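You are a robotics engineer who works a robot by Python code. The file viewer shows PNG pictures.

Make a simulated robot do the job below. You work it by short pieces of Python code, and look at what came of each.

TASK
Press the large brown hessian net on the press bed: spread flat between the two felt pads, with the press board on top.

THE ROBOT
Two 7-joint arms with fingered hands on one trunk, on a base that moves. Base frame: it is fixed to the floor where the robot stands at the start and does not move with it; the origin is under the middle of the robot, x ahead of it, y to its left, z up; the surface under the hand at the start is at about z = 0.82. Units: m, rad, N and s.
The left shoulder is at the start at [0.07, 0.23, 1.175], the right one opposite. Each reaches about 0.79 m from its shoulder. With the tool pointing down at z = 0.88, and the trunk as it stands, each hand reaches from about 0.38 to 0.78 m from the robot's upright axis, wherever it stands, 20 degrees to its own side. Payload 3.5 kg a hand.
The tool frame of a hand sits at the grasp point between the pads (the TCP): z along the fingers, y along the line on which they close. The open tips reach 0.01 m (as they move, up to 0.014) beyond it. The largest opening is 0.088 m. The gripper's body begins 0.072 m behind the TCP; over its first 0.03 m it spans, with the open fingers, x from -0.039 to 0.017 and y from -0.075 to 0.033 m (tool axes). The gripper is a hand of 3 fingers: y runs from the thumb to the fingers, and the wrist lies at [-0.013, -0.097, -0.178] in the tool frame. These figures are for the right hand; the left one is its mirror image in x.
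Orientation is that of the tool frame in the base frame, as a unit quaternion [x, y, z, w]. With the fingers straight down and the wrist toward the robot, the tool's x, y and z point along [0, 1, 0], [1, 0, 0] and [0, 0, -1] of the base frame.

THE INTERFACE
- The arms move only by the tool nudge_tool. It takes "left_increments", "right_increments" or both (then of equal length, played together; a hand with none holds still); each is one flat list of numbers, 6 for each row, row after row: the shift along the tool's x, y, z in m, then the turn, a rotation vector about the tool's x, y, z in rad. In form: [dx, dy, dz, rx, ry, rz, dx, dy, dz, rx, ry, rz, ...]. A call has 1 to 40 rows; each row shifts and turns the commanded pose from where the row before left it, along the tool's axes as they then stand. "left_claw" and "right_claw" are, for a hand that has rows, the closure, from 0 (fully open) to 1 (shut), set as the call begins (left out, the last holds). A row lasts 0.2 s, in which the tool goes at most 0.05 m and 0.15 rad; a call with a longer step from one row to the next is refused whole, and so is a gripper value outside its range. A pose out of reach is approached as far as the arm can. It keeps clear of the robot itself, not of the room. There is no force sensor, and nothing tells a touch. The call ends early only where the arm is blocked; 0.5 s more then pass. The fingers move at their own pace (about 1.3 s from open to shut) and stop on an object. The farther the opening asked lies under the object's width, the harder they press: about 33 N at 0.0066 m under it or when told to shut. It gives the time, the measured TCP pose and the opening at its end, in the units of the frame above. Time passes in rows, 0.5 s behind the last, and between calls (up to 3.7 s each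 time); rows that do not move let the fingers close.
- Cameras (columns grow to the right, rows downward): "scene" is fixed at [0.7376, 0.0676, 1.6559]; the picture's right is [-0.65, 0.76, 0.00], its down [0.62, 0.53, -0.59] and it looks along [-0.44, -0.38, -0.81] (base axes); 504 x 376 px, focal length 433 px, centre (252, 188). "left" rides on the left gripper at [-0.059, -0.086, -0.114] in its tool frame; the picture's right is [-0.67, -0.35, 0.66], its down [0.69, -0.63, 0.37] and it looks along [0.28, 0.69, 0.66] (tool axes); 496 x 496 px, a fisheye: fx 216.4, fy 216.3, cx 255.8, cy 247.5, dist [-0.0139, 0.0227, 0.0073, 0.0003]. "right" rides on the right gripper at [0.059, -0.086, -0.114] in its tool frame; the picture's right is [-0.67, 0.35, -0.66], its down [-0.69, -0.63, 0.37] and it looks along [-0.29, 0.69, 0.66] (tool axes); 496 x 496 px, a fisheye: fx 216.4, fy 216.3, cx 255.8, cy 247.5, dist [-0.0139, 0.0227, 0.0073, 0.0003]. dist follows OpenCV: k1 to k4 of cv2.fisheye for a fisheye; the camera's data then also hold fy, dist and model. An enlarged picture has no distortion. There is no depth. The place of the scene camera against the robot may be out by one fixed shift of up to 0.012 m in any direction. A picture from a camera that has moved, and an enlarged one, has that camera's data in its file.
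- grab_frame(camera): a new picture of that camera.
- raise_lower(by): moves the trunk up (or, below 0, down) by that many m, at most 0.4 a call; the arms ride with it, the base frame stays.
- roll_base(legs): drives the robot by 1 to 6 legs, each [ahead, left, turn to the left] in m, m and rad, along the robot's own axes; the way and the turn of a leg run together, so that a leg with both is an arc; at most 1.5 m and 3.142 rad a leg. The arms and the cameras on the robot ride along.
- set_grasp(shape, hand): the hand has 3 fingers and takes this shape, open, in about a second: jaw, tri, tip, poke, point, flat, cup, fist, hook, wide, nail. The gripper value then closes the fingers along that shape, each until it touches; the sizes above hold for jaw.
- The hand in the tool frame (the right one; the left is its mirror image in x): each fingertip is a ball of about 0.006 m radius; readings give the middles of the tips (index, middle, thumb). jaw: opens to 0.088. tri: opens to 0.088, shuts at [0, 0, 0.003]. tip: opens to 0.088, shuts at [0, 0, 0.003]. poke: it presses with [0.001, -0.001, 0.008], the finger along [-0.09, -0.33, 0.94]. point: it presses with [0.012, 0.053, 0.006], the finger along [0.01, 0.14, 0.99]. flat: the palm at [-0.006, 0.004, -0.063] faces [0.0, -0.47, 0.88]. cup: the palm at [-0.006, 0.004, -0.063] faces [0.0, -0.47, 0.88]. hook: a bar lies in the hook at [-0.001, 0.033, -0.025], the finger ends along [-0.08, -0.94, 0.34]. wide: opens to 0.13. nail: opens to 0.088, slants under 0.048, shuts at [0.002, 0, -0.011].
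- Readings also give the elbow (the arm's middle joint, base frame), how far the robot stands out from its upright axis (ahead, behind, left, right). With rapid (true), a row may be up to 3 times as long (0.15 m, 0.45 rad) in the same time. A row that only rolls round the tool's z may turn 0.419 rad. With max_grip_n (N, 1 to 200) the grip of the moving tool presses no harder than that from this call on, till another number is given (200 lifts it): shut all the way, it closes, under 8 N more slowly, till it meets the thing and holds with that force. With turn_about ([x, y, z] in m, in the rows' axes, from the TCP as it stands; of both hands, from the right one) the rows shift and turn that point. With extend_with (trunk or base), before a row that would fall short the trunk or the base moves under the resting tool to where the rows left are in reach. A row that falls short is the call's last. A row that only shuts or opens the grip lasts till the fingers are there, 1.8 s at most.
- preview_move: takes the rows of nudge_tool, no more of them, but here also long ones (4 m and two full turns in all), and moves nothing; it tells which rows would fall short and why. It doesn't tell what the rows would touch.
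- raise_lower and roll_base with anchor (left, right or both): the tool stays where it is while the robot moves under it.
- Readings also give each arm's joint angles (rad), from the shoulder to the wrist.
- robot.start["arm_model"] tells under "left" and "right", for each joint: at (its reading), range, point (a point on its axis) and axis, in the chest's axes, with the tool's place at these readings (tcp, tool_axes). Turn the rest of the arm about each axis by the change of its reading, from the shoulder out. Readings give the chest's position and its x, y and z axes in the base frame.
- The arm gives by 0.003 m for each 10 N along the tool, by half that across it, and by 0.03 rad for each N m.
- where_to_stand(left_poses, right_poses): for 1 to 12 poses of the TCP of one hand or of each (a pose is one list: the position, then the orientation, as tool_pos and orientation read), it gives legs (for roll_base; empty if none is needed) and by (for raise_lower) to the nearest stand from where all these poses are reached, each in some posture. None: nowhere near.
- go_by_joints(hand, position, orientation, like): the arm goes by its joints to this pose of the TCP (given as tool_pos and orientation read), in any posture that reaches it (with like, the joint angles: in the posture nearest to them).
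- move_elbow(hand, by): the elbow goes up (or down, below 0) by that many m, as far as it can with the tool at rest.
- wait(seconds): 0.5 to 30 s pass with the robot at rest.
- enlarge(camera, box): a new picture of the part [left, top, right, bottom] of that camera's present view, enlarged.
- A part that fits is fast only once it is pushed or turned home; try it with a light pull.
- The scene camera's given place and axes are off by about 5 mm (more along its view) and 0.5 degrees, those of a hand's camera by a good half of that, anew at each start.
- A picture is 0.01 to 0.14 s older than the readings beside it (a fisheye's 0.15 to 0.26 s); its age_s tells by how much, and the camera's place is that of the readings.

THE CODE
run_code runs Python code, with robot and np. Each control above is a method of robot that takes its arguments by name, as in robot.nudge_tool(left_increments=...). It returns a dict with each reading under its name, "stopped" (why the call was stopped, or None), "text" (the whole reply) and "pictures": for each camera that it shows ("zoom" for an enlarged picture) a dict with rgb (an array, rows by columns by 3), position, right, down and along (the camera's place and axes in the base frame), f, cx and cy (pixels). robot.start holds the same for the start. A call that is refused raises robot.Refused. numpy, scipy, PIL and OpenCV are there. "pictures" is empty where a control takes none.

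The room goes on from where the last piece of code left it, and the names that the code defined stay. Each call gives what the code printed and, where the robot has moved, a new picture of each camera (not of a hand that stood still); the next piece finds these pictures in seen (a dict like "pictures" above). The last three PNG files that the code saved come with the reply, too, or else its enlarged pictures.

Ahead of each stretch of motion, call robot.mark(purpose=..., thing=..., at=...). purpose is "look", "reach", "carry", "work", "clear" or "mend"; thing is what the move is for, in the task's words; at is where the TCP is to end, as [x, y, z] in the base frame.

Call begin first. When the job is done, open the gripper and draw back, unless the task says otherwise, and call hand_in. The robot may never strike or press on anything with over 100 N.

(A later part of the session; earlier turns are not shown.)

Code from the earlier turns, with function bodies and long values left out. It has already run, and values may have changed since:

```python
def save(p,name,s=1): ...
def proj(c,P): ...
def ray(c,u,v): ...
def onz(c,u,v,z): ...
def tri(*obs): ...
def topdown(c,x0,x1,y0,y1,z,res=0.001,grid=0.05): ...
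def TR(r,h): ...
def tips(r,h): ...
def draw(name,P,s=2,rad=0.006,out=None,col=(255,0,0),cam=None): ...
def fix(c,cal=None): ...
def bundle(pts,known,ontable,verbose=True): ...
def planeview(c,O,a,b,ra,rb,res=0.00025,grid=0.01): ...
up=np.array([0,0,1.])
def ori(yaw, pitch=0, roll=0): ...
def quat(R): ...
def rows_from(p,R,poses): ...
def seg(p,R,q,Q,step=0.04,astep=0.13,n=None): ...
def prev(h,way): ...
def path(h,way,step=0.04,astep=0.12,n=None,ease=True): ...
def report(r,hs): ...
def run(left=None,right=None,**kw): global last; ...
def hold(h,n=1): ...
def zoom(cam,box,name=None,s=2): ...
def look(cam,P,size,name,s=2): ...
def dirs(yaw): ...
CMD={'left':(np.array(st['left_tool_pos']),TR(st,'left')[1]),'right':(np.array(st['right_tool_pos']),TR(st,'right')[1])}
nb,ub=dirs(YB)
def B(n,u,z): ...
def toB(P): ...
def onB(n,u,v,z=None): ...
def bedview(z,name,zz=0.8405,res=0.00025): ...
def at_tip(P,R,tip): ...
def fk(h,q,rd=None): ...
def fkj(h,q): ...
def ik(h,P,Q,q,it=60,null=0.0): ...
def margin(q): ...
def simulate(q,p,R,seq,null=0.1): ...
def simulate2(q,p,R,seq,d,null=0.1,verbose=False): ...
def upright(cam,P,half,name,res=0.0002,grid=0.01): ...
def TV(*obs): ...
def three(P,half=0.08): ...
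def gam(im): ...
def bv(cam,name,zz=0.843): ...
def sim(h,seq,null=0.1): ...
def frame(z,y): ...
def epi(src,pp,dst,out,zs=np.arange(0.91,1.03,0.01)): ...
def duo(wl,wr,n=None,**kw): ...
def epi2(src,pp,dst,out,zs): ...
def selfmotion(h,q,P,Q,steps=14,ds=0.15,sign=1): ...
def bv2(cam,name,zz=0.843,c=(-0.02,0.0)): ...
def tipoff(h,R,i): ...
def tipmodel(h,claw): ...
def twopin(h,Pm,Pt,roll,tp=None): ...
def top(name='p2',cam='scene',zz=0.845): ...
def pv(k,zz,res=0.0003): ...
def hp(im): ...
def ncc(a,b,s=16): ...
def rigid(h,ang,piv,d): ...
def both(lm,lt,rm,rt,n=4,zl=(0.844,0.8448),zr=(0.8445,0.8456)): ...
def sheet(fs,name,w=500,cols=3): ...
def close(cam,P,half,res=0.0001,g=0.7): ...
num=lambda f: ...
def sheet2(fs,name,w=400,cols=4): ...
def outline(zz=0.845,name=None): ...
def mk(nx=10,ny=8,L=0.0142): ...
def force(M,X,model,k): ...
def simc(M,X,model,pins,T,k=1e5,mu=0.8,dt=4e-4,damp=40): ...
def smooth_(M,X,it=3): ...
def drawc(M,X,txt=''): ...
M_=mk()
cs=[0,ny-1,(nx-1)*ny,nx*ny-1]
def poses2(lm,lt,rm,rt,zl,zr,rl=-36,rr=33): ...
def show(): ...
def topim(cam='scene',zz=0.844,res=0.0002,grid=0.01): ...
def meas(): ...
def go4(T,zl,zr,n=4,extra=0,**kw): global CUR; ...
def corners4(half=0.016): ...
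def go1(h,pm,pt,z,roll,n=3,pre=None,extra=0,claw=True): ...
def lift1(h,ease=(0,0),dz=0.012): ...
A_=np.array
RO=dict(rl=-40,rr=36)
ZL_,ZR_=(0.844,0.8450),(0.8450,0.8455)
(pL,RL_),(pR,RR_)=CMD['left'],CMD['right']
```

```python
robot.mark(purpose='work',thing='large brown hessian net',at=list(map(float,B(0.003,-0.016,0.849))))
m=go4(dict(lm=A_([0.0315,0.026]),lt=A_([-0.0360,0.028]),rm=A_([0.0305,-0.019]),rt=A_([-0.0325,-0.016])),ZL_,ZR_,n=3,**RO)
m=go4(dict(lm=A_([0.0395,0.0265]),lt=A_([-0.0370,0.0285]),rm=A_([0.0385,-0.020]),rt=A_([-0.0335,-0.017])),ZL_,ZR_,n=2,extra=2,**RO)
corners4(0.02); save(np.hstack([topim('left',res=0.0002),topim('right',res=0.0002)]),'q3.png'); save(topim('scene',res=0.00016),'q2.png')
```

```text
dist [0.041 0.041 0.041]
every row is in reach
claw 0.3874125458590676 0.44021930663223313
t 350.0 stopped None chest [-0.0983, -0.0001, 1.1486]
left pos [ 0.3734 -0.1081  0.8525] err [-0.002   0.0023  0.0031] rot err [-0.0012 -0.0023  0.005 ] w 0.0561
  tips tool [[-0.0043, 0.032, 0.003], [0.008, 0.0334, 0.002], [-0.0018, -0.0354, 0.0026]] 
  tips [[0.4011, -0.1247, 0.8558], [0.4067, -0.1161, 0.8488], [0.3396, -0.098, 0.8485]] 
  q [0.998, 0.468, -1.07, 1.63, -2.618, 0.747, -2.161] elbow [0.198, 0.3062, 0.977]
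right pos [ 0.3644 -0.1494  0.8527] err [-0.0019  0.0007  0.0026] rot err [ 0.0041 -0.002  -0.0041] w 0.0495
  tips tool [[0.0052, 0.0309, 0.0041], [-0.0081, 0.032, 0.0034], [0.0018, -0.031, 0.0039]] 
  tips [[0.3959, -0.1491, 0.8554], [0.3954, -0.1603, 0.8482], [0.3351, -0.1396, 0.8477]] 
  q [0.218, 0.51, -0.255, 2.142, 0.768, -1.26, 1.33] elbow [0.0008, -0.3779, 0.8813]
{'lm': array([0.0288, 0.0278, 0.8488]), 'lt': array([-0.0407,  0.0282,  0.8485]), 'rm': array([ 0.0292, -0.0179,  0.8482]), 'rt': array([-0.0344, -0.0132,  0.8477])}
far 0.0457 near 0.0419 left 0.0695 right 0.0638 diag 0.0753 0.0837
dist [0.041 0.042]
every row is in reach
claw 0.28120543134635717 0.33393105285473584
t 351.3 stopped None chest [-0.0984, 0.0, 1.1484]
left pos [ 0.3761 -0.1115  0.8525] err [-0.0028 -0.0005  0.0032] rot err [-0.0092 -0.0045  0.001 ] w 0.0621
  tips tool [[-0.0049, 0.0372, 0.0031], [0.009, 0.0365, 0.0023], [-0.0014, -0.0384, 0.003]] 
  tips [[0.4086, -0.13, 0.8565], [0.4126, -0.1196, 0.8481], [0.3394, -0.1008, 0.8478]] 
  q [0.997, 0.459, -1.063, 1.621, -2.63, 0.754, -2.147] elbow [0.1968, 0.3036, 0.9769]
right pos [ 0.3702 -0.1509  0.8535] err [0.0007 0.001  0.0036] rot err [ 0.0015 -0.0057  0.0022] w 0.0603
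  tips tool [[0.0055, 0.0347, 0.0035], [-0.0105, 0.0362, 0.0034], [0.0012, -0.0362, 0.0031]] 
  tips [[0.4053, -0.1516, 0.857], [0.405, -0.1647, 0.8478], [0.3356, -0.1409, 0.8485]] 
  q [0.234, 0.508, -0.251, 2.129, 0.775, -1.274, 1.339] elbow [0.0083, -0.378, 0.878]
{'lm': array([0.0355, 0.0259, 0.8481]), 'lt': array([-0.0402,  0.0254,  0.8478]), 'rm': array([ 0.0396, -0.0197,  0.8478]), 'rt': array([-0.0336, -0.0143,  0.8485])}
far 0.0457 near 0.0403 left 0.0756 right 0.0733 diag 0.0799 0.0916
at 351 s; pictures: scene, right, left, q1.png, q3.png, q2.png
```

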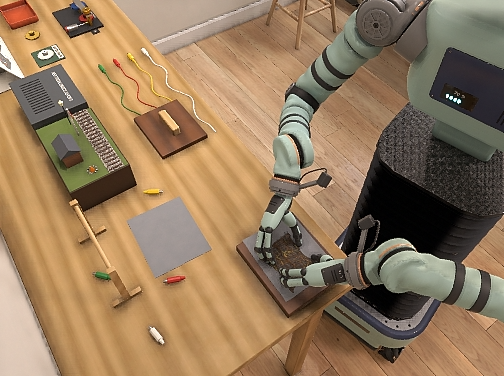

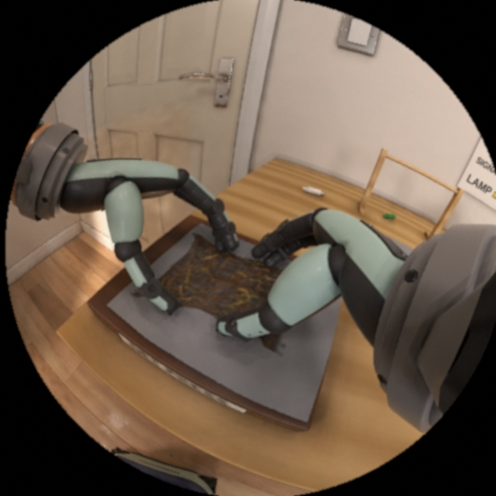

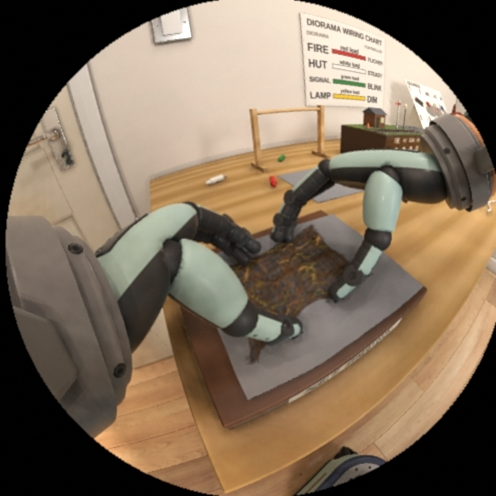

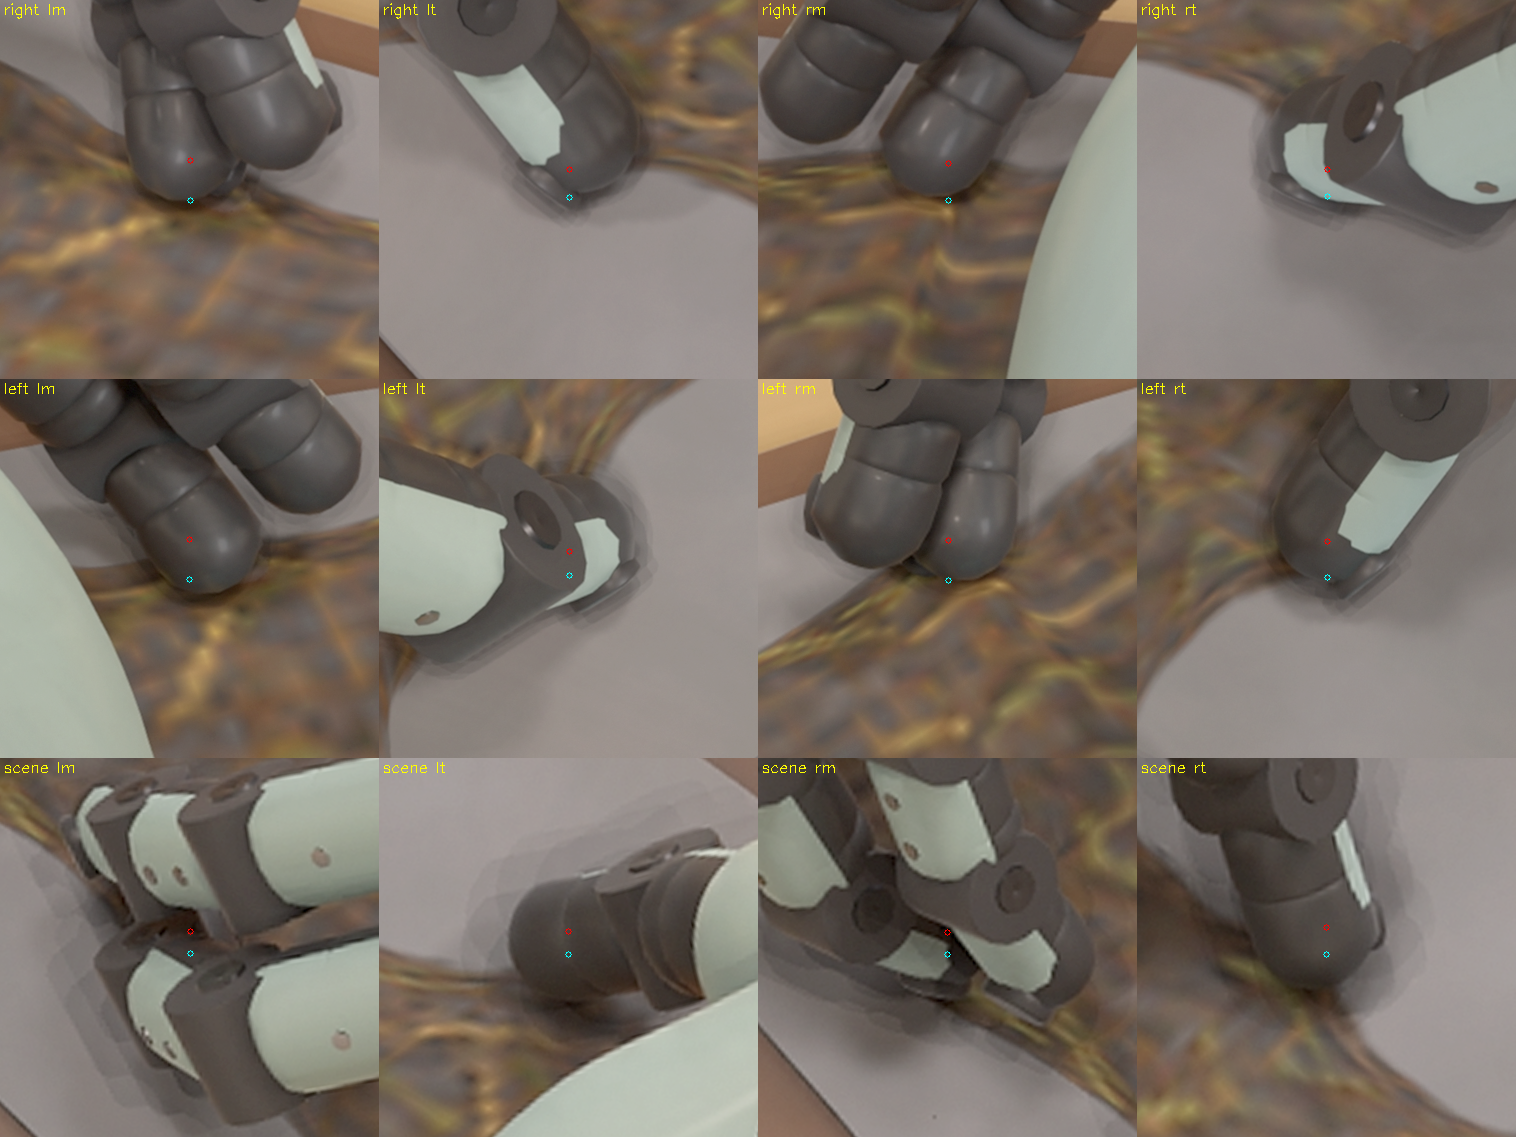

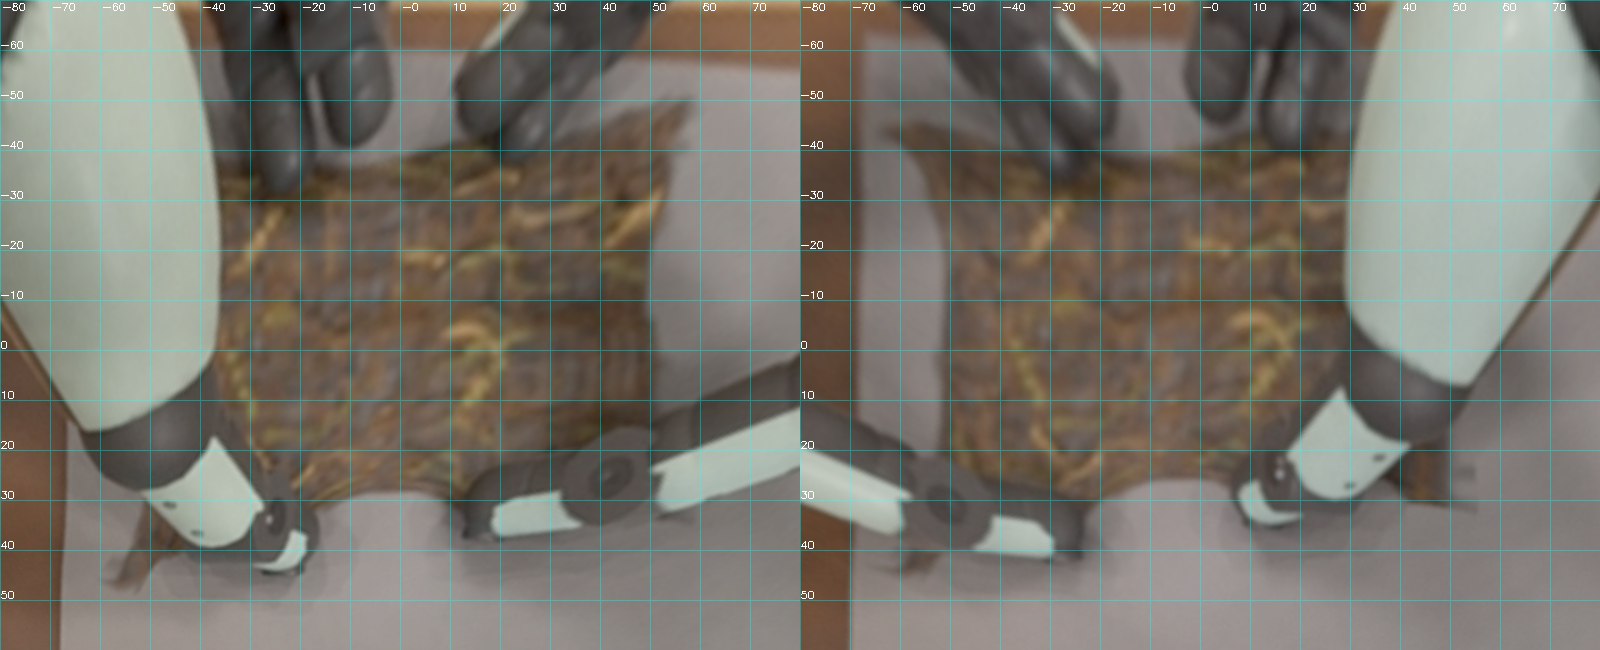

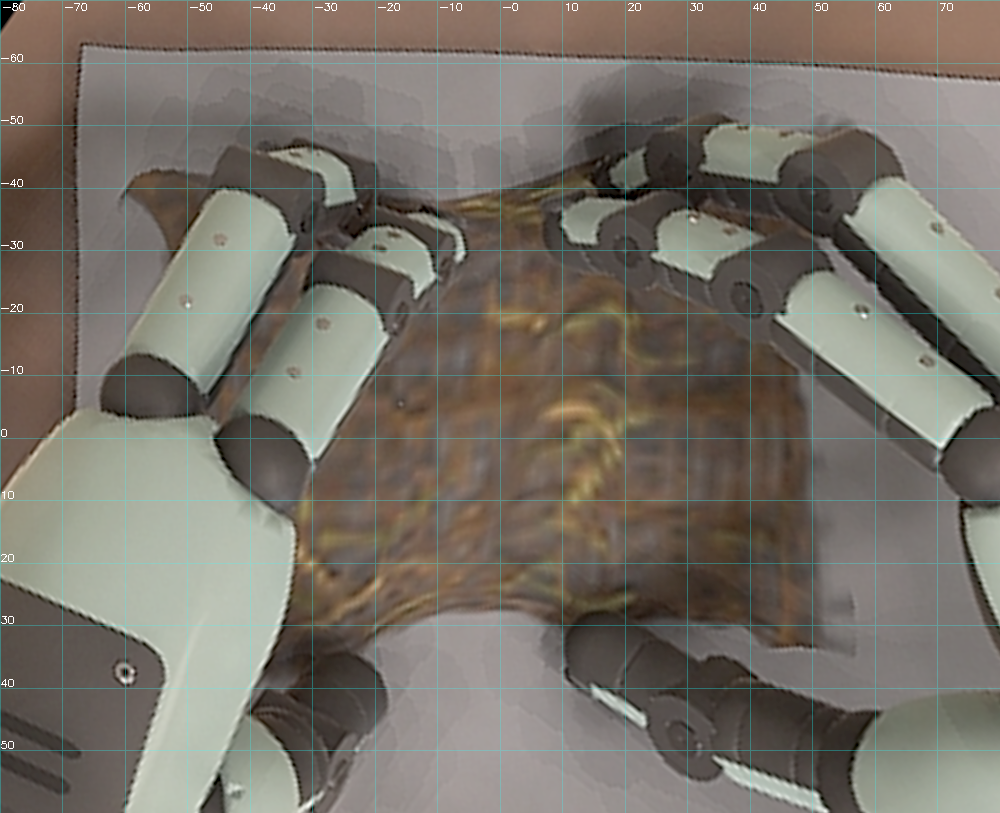

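```python
m=go4(dict(lm=A_([0.0440,0.029]),lt=A_([-0.0385,0.031]),rm=A_([0.0420,-0.022]),rt=A_([-0.0365,-0.020])),ZL_,ZR_,n=3,extra=5,**RO)
corners4(0.02); save(np.hstack([topim('left',res=0.0002),topim('right',res=0.0002)]),'q3.png'); save(topim('scene',res=0.00016),'q2.png')
```

```text
dist [0.044 0.045 0.047]
every row is in reach
claw 0.21051576506125752 0.25768972905960424
t 353.0 stopped None chest [-0.0955, -0.0006, 1.1479]
left pos [ 0.3795 -0.1083  0.8518] err [-0.0015  0.0007  0.0026] rot err [-0.0076 -0.0025 -0.0015] w 0.0714
  tips tool [[-0.0048, 0.0394, 0.0042], [0.0067, 0.0427, 0.0033], [-0.0031, -0.0417, 0.003]] 
  tips [[0.4141, -0.128, 0.8548], [0.4209, -0.1206, 0.8483], [0.3391, -0.0978, 0.8482]] 
  q [1.0, 0.463, -1.063, 1.616, -2.62, 0.754, -2.147] elbow [0.1983, 0.3055, 0.9758]
right pos [ 0.3687 -0.1527  0.8521] err [-0.0004  0.0016  0.0023] rot err [ 0.0056 -0.0028 -0.0001] w 0.0656
  tips tool [[0.0055, 0.0378, 0.0041], [-0.0076, 0.0421, 0.0037], [0.0021, -0.0382, 0.0028]] 
  tips [[0.407, -0.1535, 0.855], [0.4096, -0.165, 0.848], [0.3321, -0.1418, 0.8481]] 
  q [0.23, 0.518, -0.248, 2.129, 0.794, -1.272, 1.333] elbow [0.0058, -0.3765, 0.8798]
{'lm': array([0.0437, 0.0271, 0.8483]), 'lt': array([-0.0412,  0.0282,  0.8482]), 'rm': array([ 0.0442, -0.0188,  0.848 ]), 'rt': array([-0.0367, -0.0161,  0.8481])}
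far 0.0459 near 0.0445 left 0.085 right 0.0809 diag 0.0913 0.0974
at 353 s; pictures: scene, right, left, q1.png, q3.png, q2.png
```

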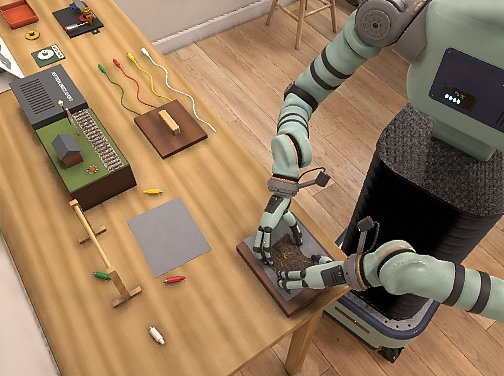

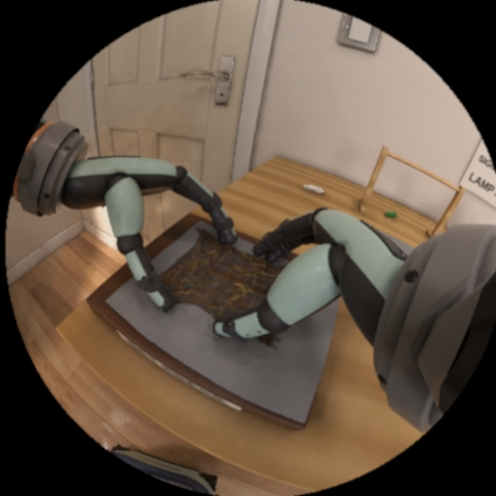

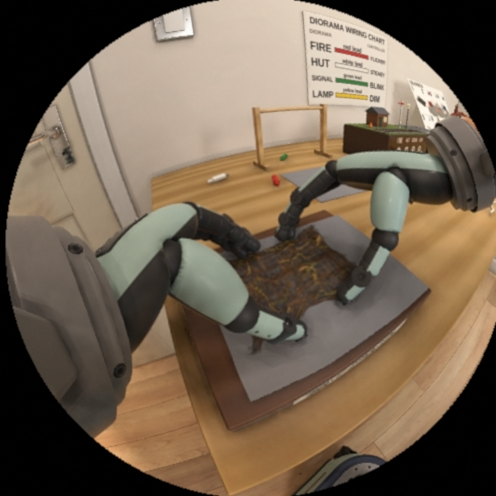

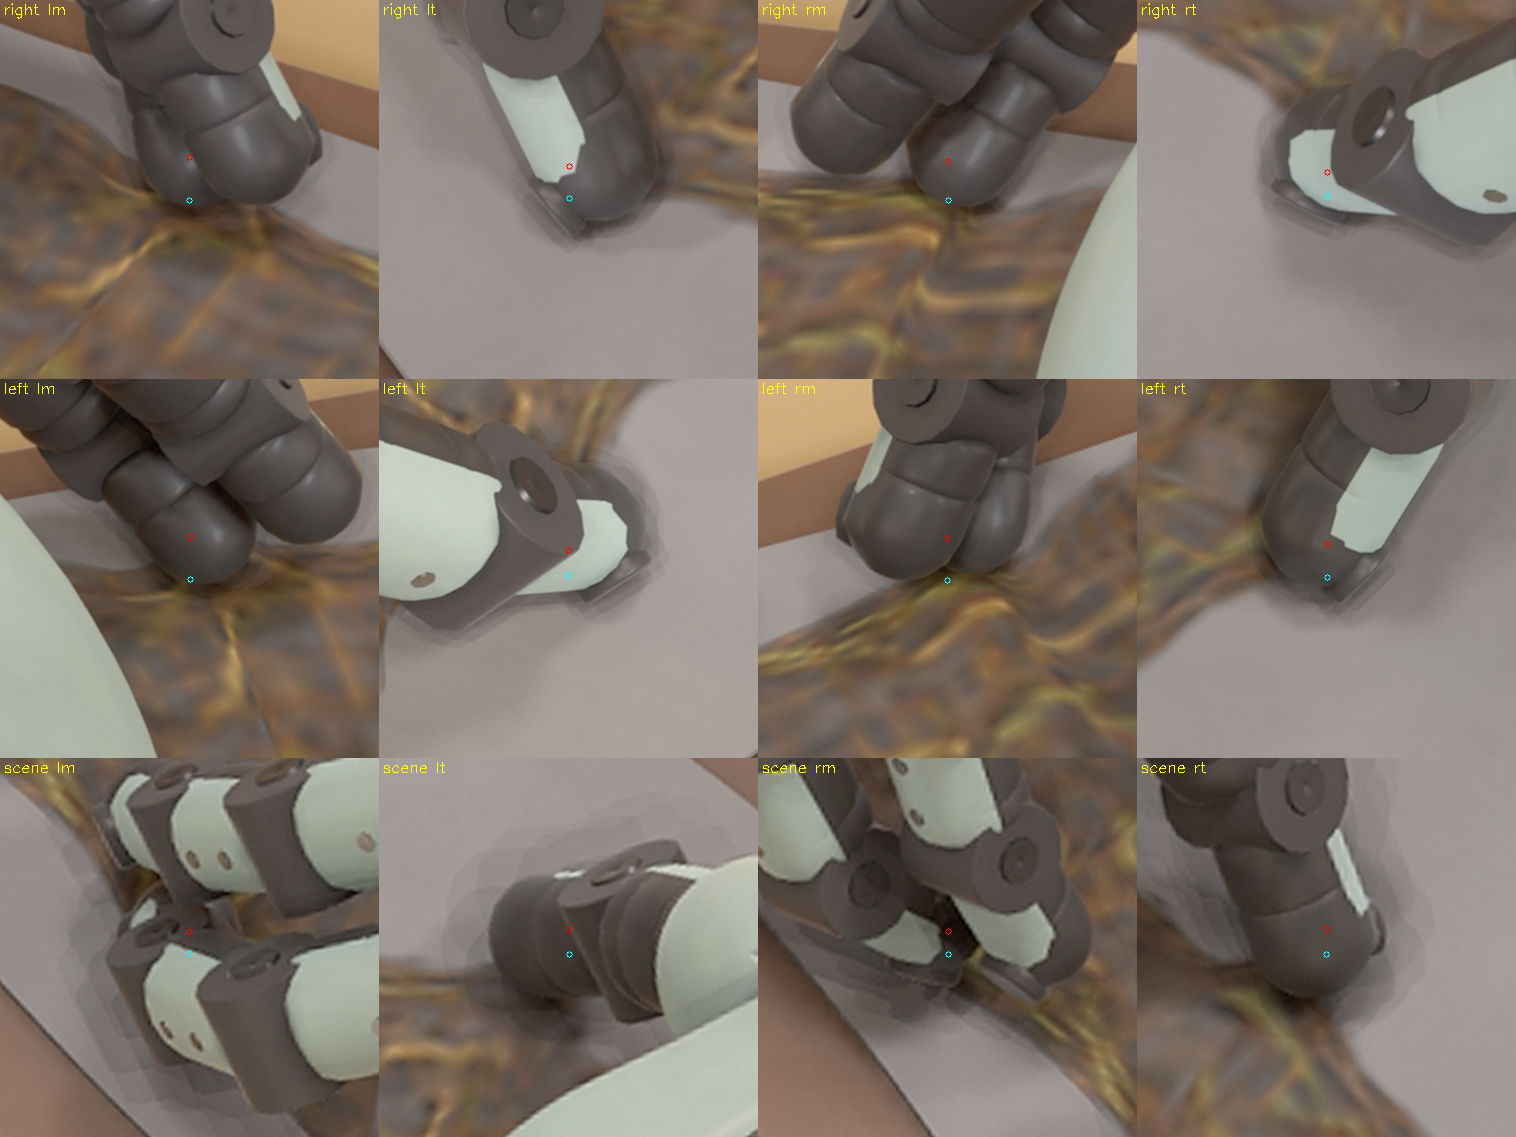

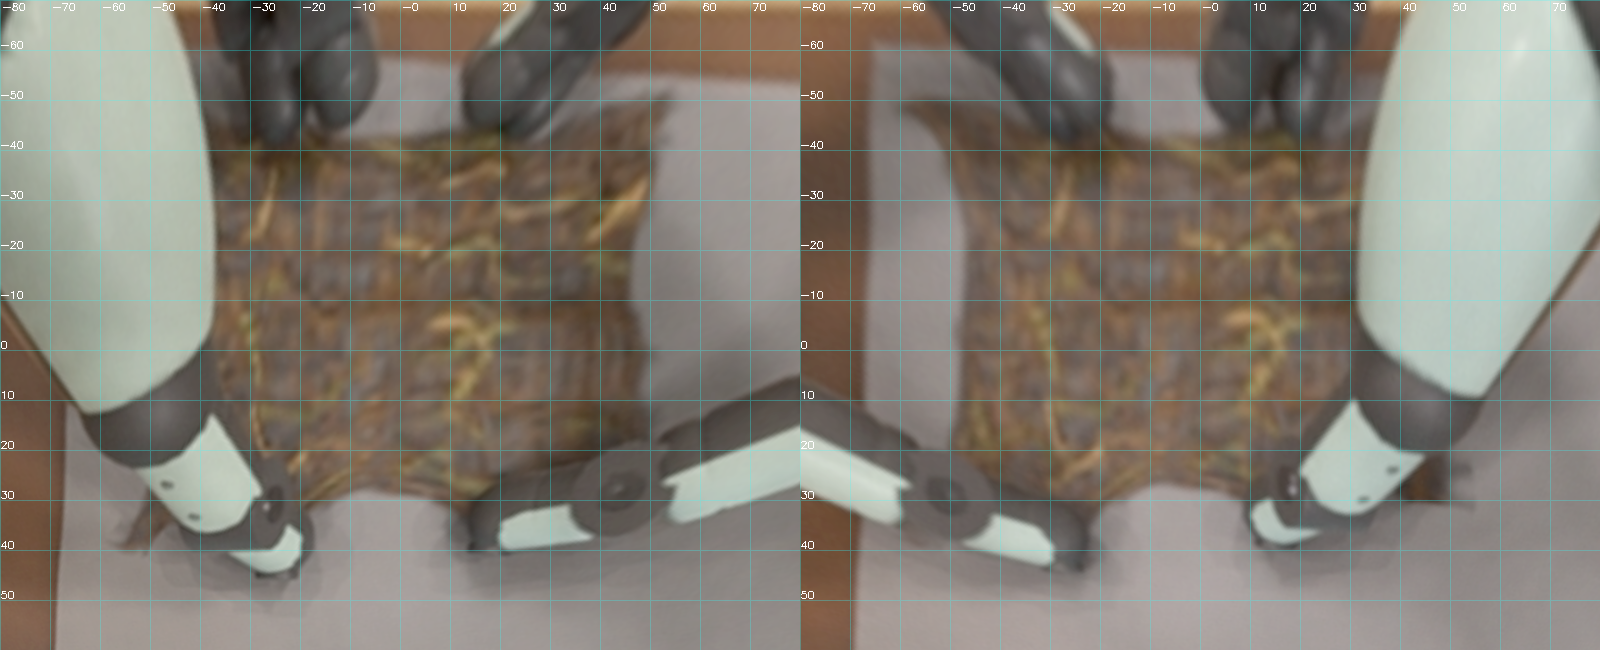

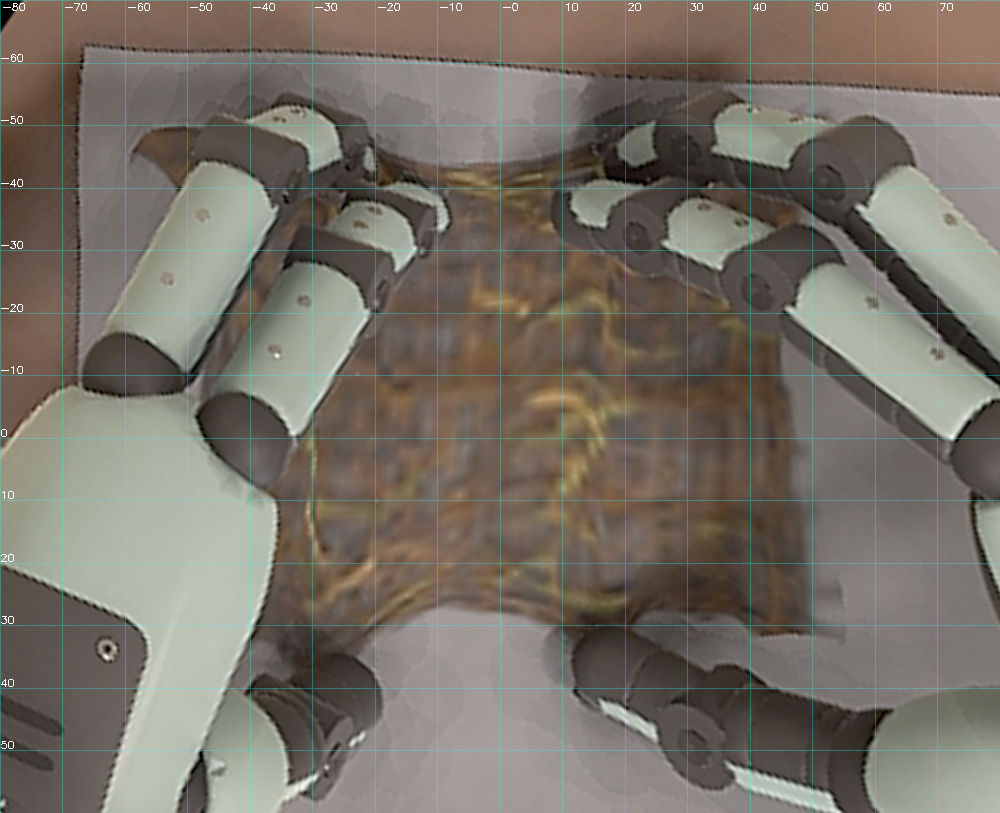

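```python
def addbend(M):
    from collections import defaultdict
    D=defaultdict(list)
    for t in M['Tr']:
        for a,b,c in ((0,1,2),(1,2,0),(2,0,1)): D[tuple(sorted((t[a],t[b])))].append(t[c])
    rows=[]
    for (a,b),o in D.items():
        if len(o)==2:
            r=np.zeros(len(M['X0'])); r[[a,b]]=1; r[o]=-1; rows.append(r)
    K=np.array(rows); M['Q']=K.T@K
def simc(M,X,model,pins,T,k=1e5,kb=0,mu=0.8,dt=4e-4,damp=40,ground=True):
    X=X.copy();Vv=np.zeros_like(X);N=int(T/dt);P0={i:X[i].copy() for i in pins}
    for s in range(N):
        Vv+=dt*(force(M,X,model,k)-kb*(M['Q']@X)+[0,0,-9.8]-damp*Vv)
        if ground:
            c=X[:,2]+dt*Vv[:,2]<0; dv=np.where(c,-X[:,2]/dt-Vv[:,2],0); Vv[:,2]+=dv
            vt=np.linalg.norm(Vv[:,:2],axis=1); Vv[:,:2]*=np.maximum(0,1-mu*dv/np.maximum(vt,1e-9))[:,None]
        X+=dt*Vv; w=min(1,s/(0.7*N))
        for i,p in pins.items(): X[i]=P0[i]+(np.array(p)-P0[i])*w; Vv[i]=0
    return X
addbend(M_); rows_=[]
for model,k,kb in (('vert',1e5,100),('vert',1e5,600),('vert',2e4,600),('stvk',2e4,600),('stvk',5e3,600)):
    rg=np.random.default_rng(2); X=np.c_[M_['X0']*[0.6,0.3],np.zeros(80)+0.006]+rg.normal(0,0.003,(80,3))
    X1=simc(M_,X,model,{},0.5,k,kb); sg=np.sign(M_['X0'][cs])
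    X2=simc(M_,X1,model,{c:(*(s*[0.0575,0.0425]),0) for c,s in zip(cs,sg)},1.0,k,kb)
    X3=simc(M_,X2,model,{},0.4,k,kb)
    rows_.append(np.hstack([drawc(M_,X1,f'{model} {k} {kb}'),drawc(M_,X2,'pinned'),drawc(M_,X3,'released')]))
save(np.vstack(rows_),'q1.png')
```

```text
at 353 s; pictures: q1.png
```

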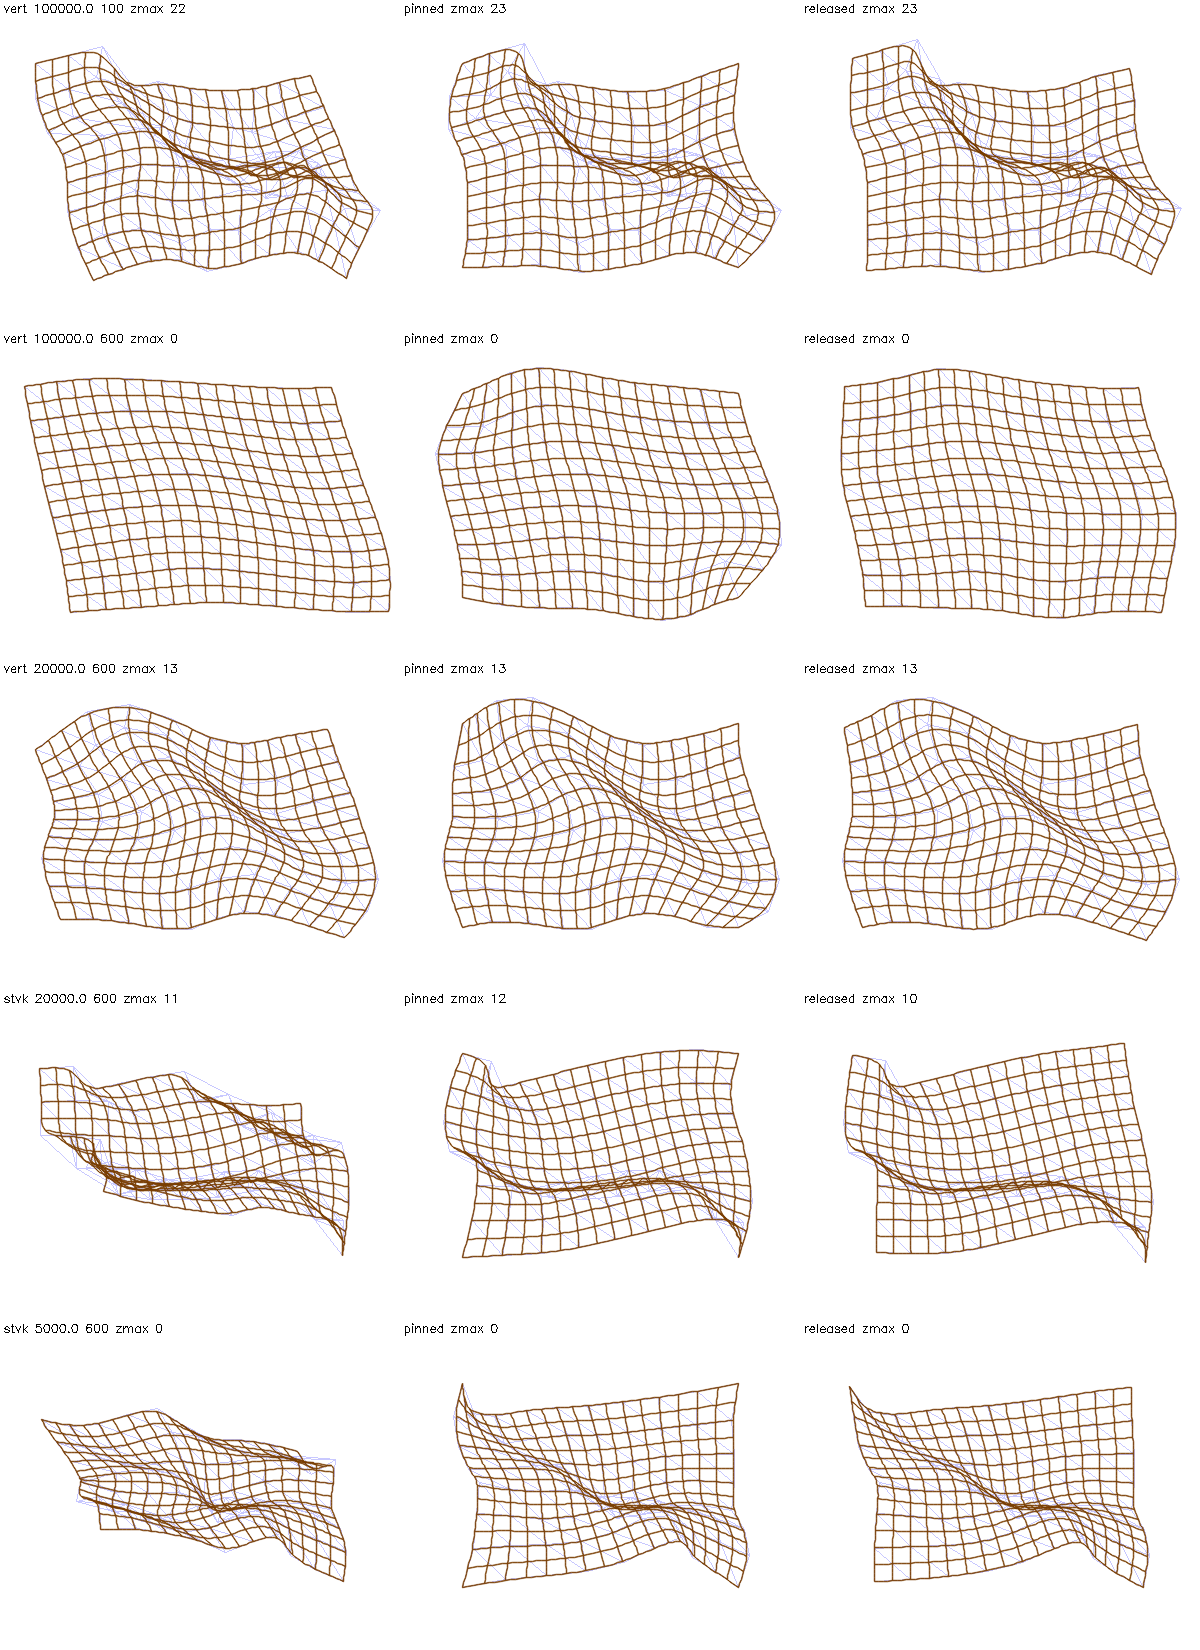

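```python
robot.mark(purpose='mend',thing='large brown hessian net',at=list(map(float,B(0.008,-0.05,0.866))))
a_,b_,cl,cr=poses2((0.0415,0.029),(-0.0365,0.031),(0.040,-0.022),(-0.0345,-0.020),(0.846,0.847),(0.847,0.8475),**RO)
a2,b2,_,_=poses2((0.043,0.070),(-0.035,0.072),(0.045,-0.062),(-0.0295,-0.062),(0.866,0.866),(0.866,0.866))
pl=[a_,a_,(a_[0]+0.005*up,a_[1]),(a_[0]+0.012*up+0.003*ub,a_[1])]; pr=[b_,b_,(b_[0]+0.005*up,b_[1]),(b_[0]+0.012*up-0.003*ub,b_[1])]
sv=dict(CMD); CMD['left']=pl[-1]; CMD['right']=pr[-1]; pl+=path('left',[a2],n=4); pr+=path('right',[b2],n=4); CMD.update(sv)
run(left=pl,right=pr,left_claw=cl,right_claw=cr,max_grip_n=1); print(meas())
save(np.hstack([topim('left',res=0.0002),topim('right',res=0.0002)]),'q3.png'); save(topim('scene',res=0.00016),'q2.png'); top('q1',zz=0.842)
```

```text
t 355.1 stopped None chest [-0.0943, -0.0012, 1.1488]
left pos [ 0.3907 -0.0674  0.8689] err [-0.0019  0.0025 -0.0017] rot err [ 0.0002 -0.002  -0.0007] w 0.0671
  tips tool [[-0.0053, 0.0378, 0.003], [0.0092, 0.0385, 0.0028], [-0.0001, -0.0406, 0.0037]] 
  tips [[0.4236, -0.0866, 0.8728], [0.4292, -0.0761, 0.8646], [0.3524, -0.055, 0.8625]] 
  q [1.038, 0.586, -1.058, 1.707, -2.571, 0.819, -2.203] elbow [0.2075, 0.3386, 1.0003]
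right pos [ 0.3643 -0.196   0.8687] err [ 0.0009 -0.0009 -0.0018] rot err [ 0.0038 -0.0035 -0.0042] w 0.0635
  tips tool [[0.0055, 0.0378, 0.0041], [-0.0089, 0.0393, 0.0037], [-0.0003, -0.0354, 0.0029]] 
  tips [[0.4026, -0.1956, 0.8715], [0.4027, -0.208, 0.8641], [0.33, -0.1888, 0.8631]] 
  q [0.213, 0.649, -0.164, 2.175, 0.949, -1.306, 1.295] elbow [0.0009, -0.4171, 0.9029]
{'lm': array([0.0403, 0.0722, 0.8646]), 'lt': array([-0.0393,  0.073 ,  0.8625]), 'rm': array([ 0.0484, -0.0621,  0.8641]), 'rt': array([-0.0268, -0.0621,  0.8631])}
at 355 s; pictures: scene, right, left, q3.png, q2.png, q1.png
```

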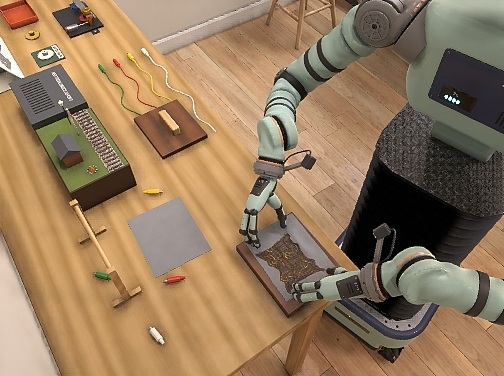

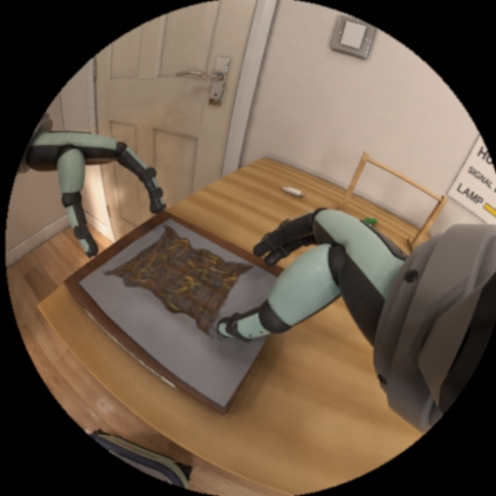

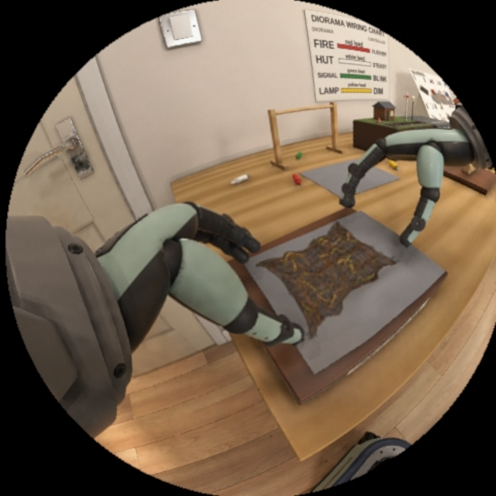

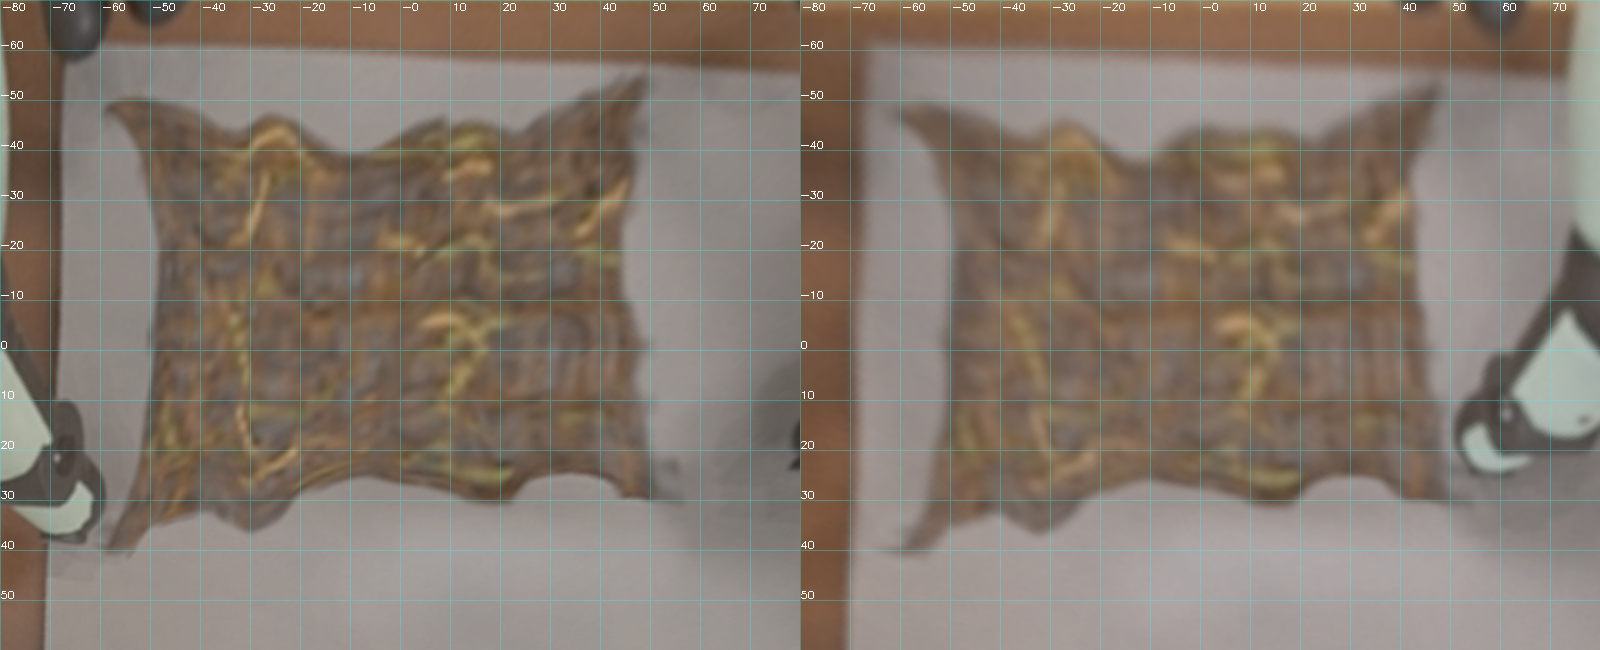

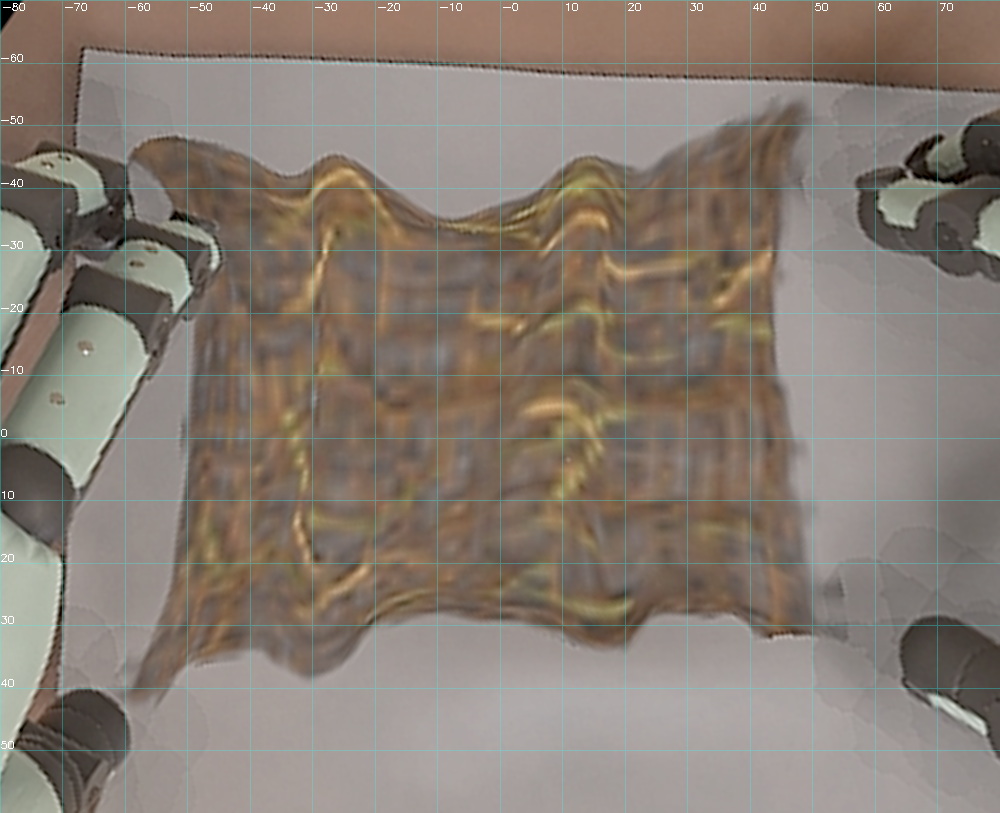

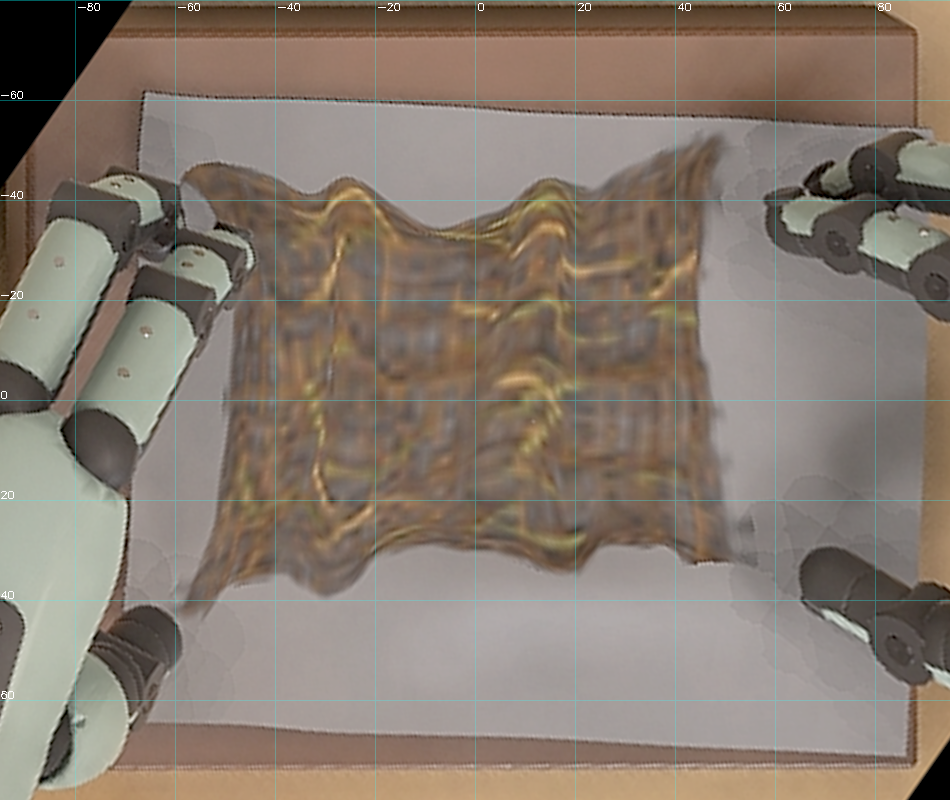

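```python
robot.mark(purpose='mend',thing='large brown hessian net',at=list(map(float,B(0.011,-0.046,0.857))))
TG=dict(lm=A_([0.0445,0.0565]),lt=A_([-0.0378,0.0555]),rm=A_([0.0500,-0.0452]),rt=A_([-0.028,-0.0515]))
OFF=dict(lm=A_([-0.002,0.0005]),lt=A_([-0.003,0.0]),rm=A_([0.001,0.0]),rt=A_([0.0,0.0]))
m=go4({k:TG[k]-OFF[k] for k in TG},(0.854,0.8545),(0.8545,0.8545),n=4,extra=1)
print({k:np.round(m[k][:2]-TG[k],4) for k in TG}); corners4()
```

```text
dist [0.123 0.112 0.103 0.1  ]
every row is in reach
claw 0.22497361015582332 0.2726603097513795
t 356.4 stopped None chest [-0.0927, -0.0014, 1.1481]
left pos [ 0.3899 -0.0831  0.8566] err [-0.0007  0.0021 -0.0022] rot err [-0.0011  0.0006  0.0022] w 0.0684
  tips tool [[-0.005, 0.0398, 0.0031], [0.0083, 0.0397, 0.0029], [-0.0001, -0.0406, 0.0037]] 
  tips [[0.4255, -0.1015, 0.86], [0.4295, -0.0914, 0.8524], [0.3511, -0.0722, 0.8506]] 
  q [1.023, 0.525, -1.061, 1.677, -2.672, 0.846, -2.14] elbow [0.2032, 0.318, 0.9906]
right pos [ 0.3704 -0.1833  0.8575] err [ 0.001  -0.0008 -0.0015] rot err [0.0032 0.0001 0.0042] w 0.0653
  tips tool [[0.0055, 0.0378, 0.0041], [-0.0093, 0.0383, 0.0032], [0.0004, -0.0378, 0.0029]] 
  tips [[0.4086, -0.1796, 0.8601], [0.4086, -0.1925, 0.8528], [0.3332, -0.1783, 0.8523]] 
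  q [0.248, 0.642, -0.194, 2.103, 1.0, -1.253, 1.182] elbow [0.009, -0.4102, 0.9034]
{'lm': array([0.0446, 0.0575, 0.8524]), 'lt': array([-0.0362,  0.056 ,  0.8506]), 'rm': array([ 0.0502, -0.0456,  0.8528]), 'rt': array([-0.0264, -0.0511,  0.8523])}
far 0.1033 near 0.1076 left 0.0807 right 0.0767 diag 0.1297 0.1334
{'lm': array([0.0001, 0.001 ]), 'lt': array([0.0016, 0.0005]), 'rm': array([ 0.0002, -0.0004]), 'rt': array([0.0016, 0.0004])}
at 356 s; pictures: scene, right, left, q1.png
```

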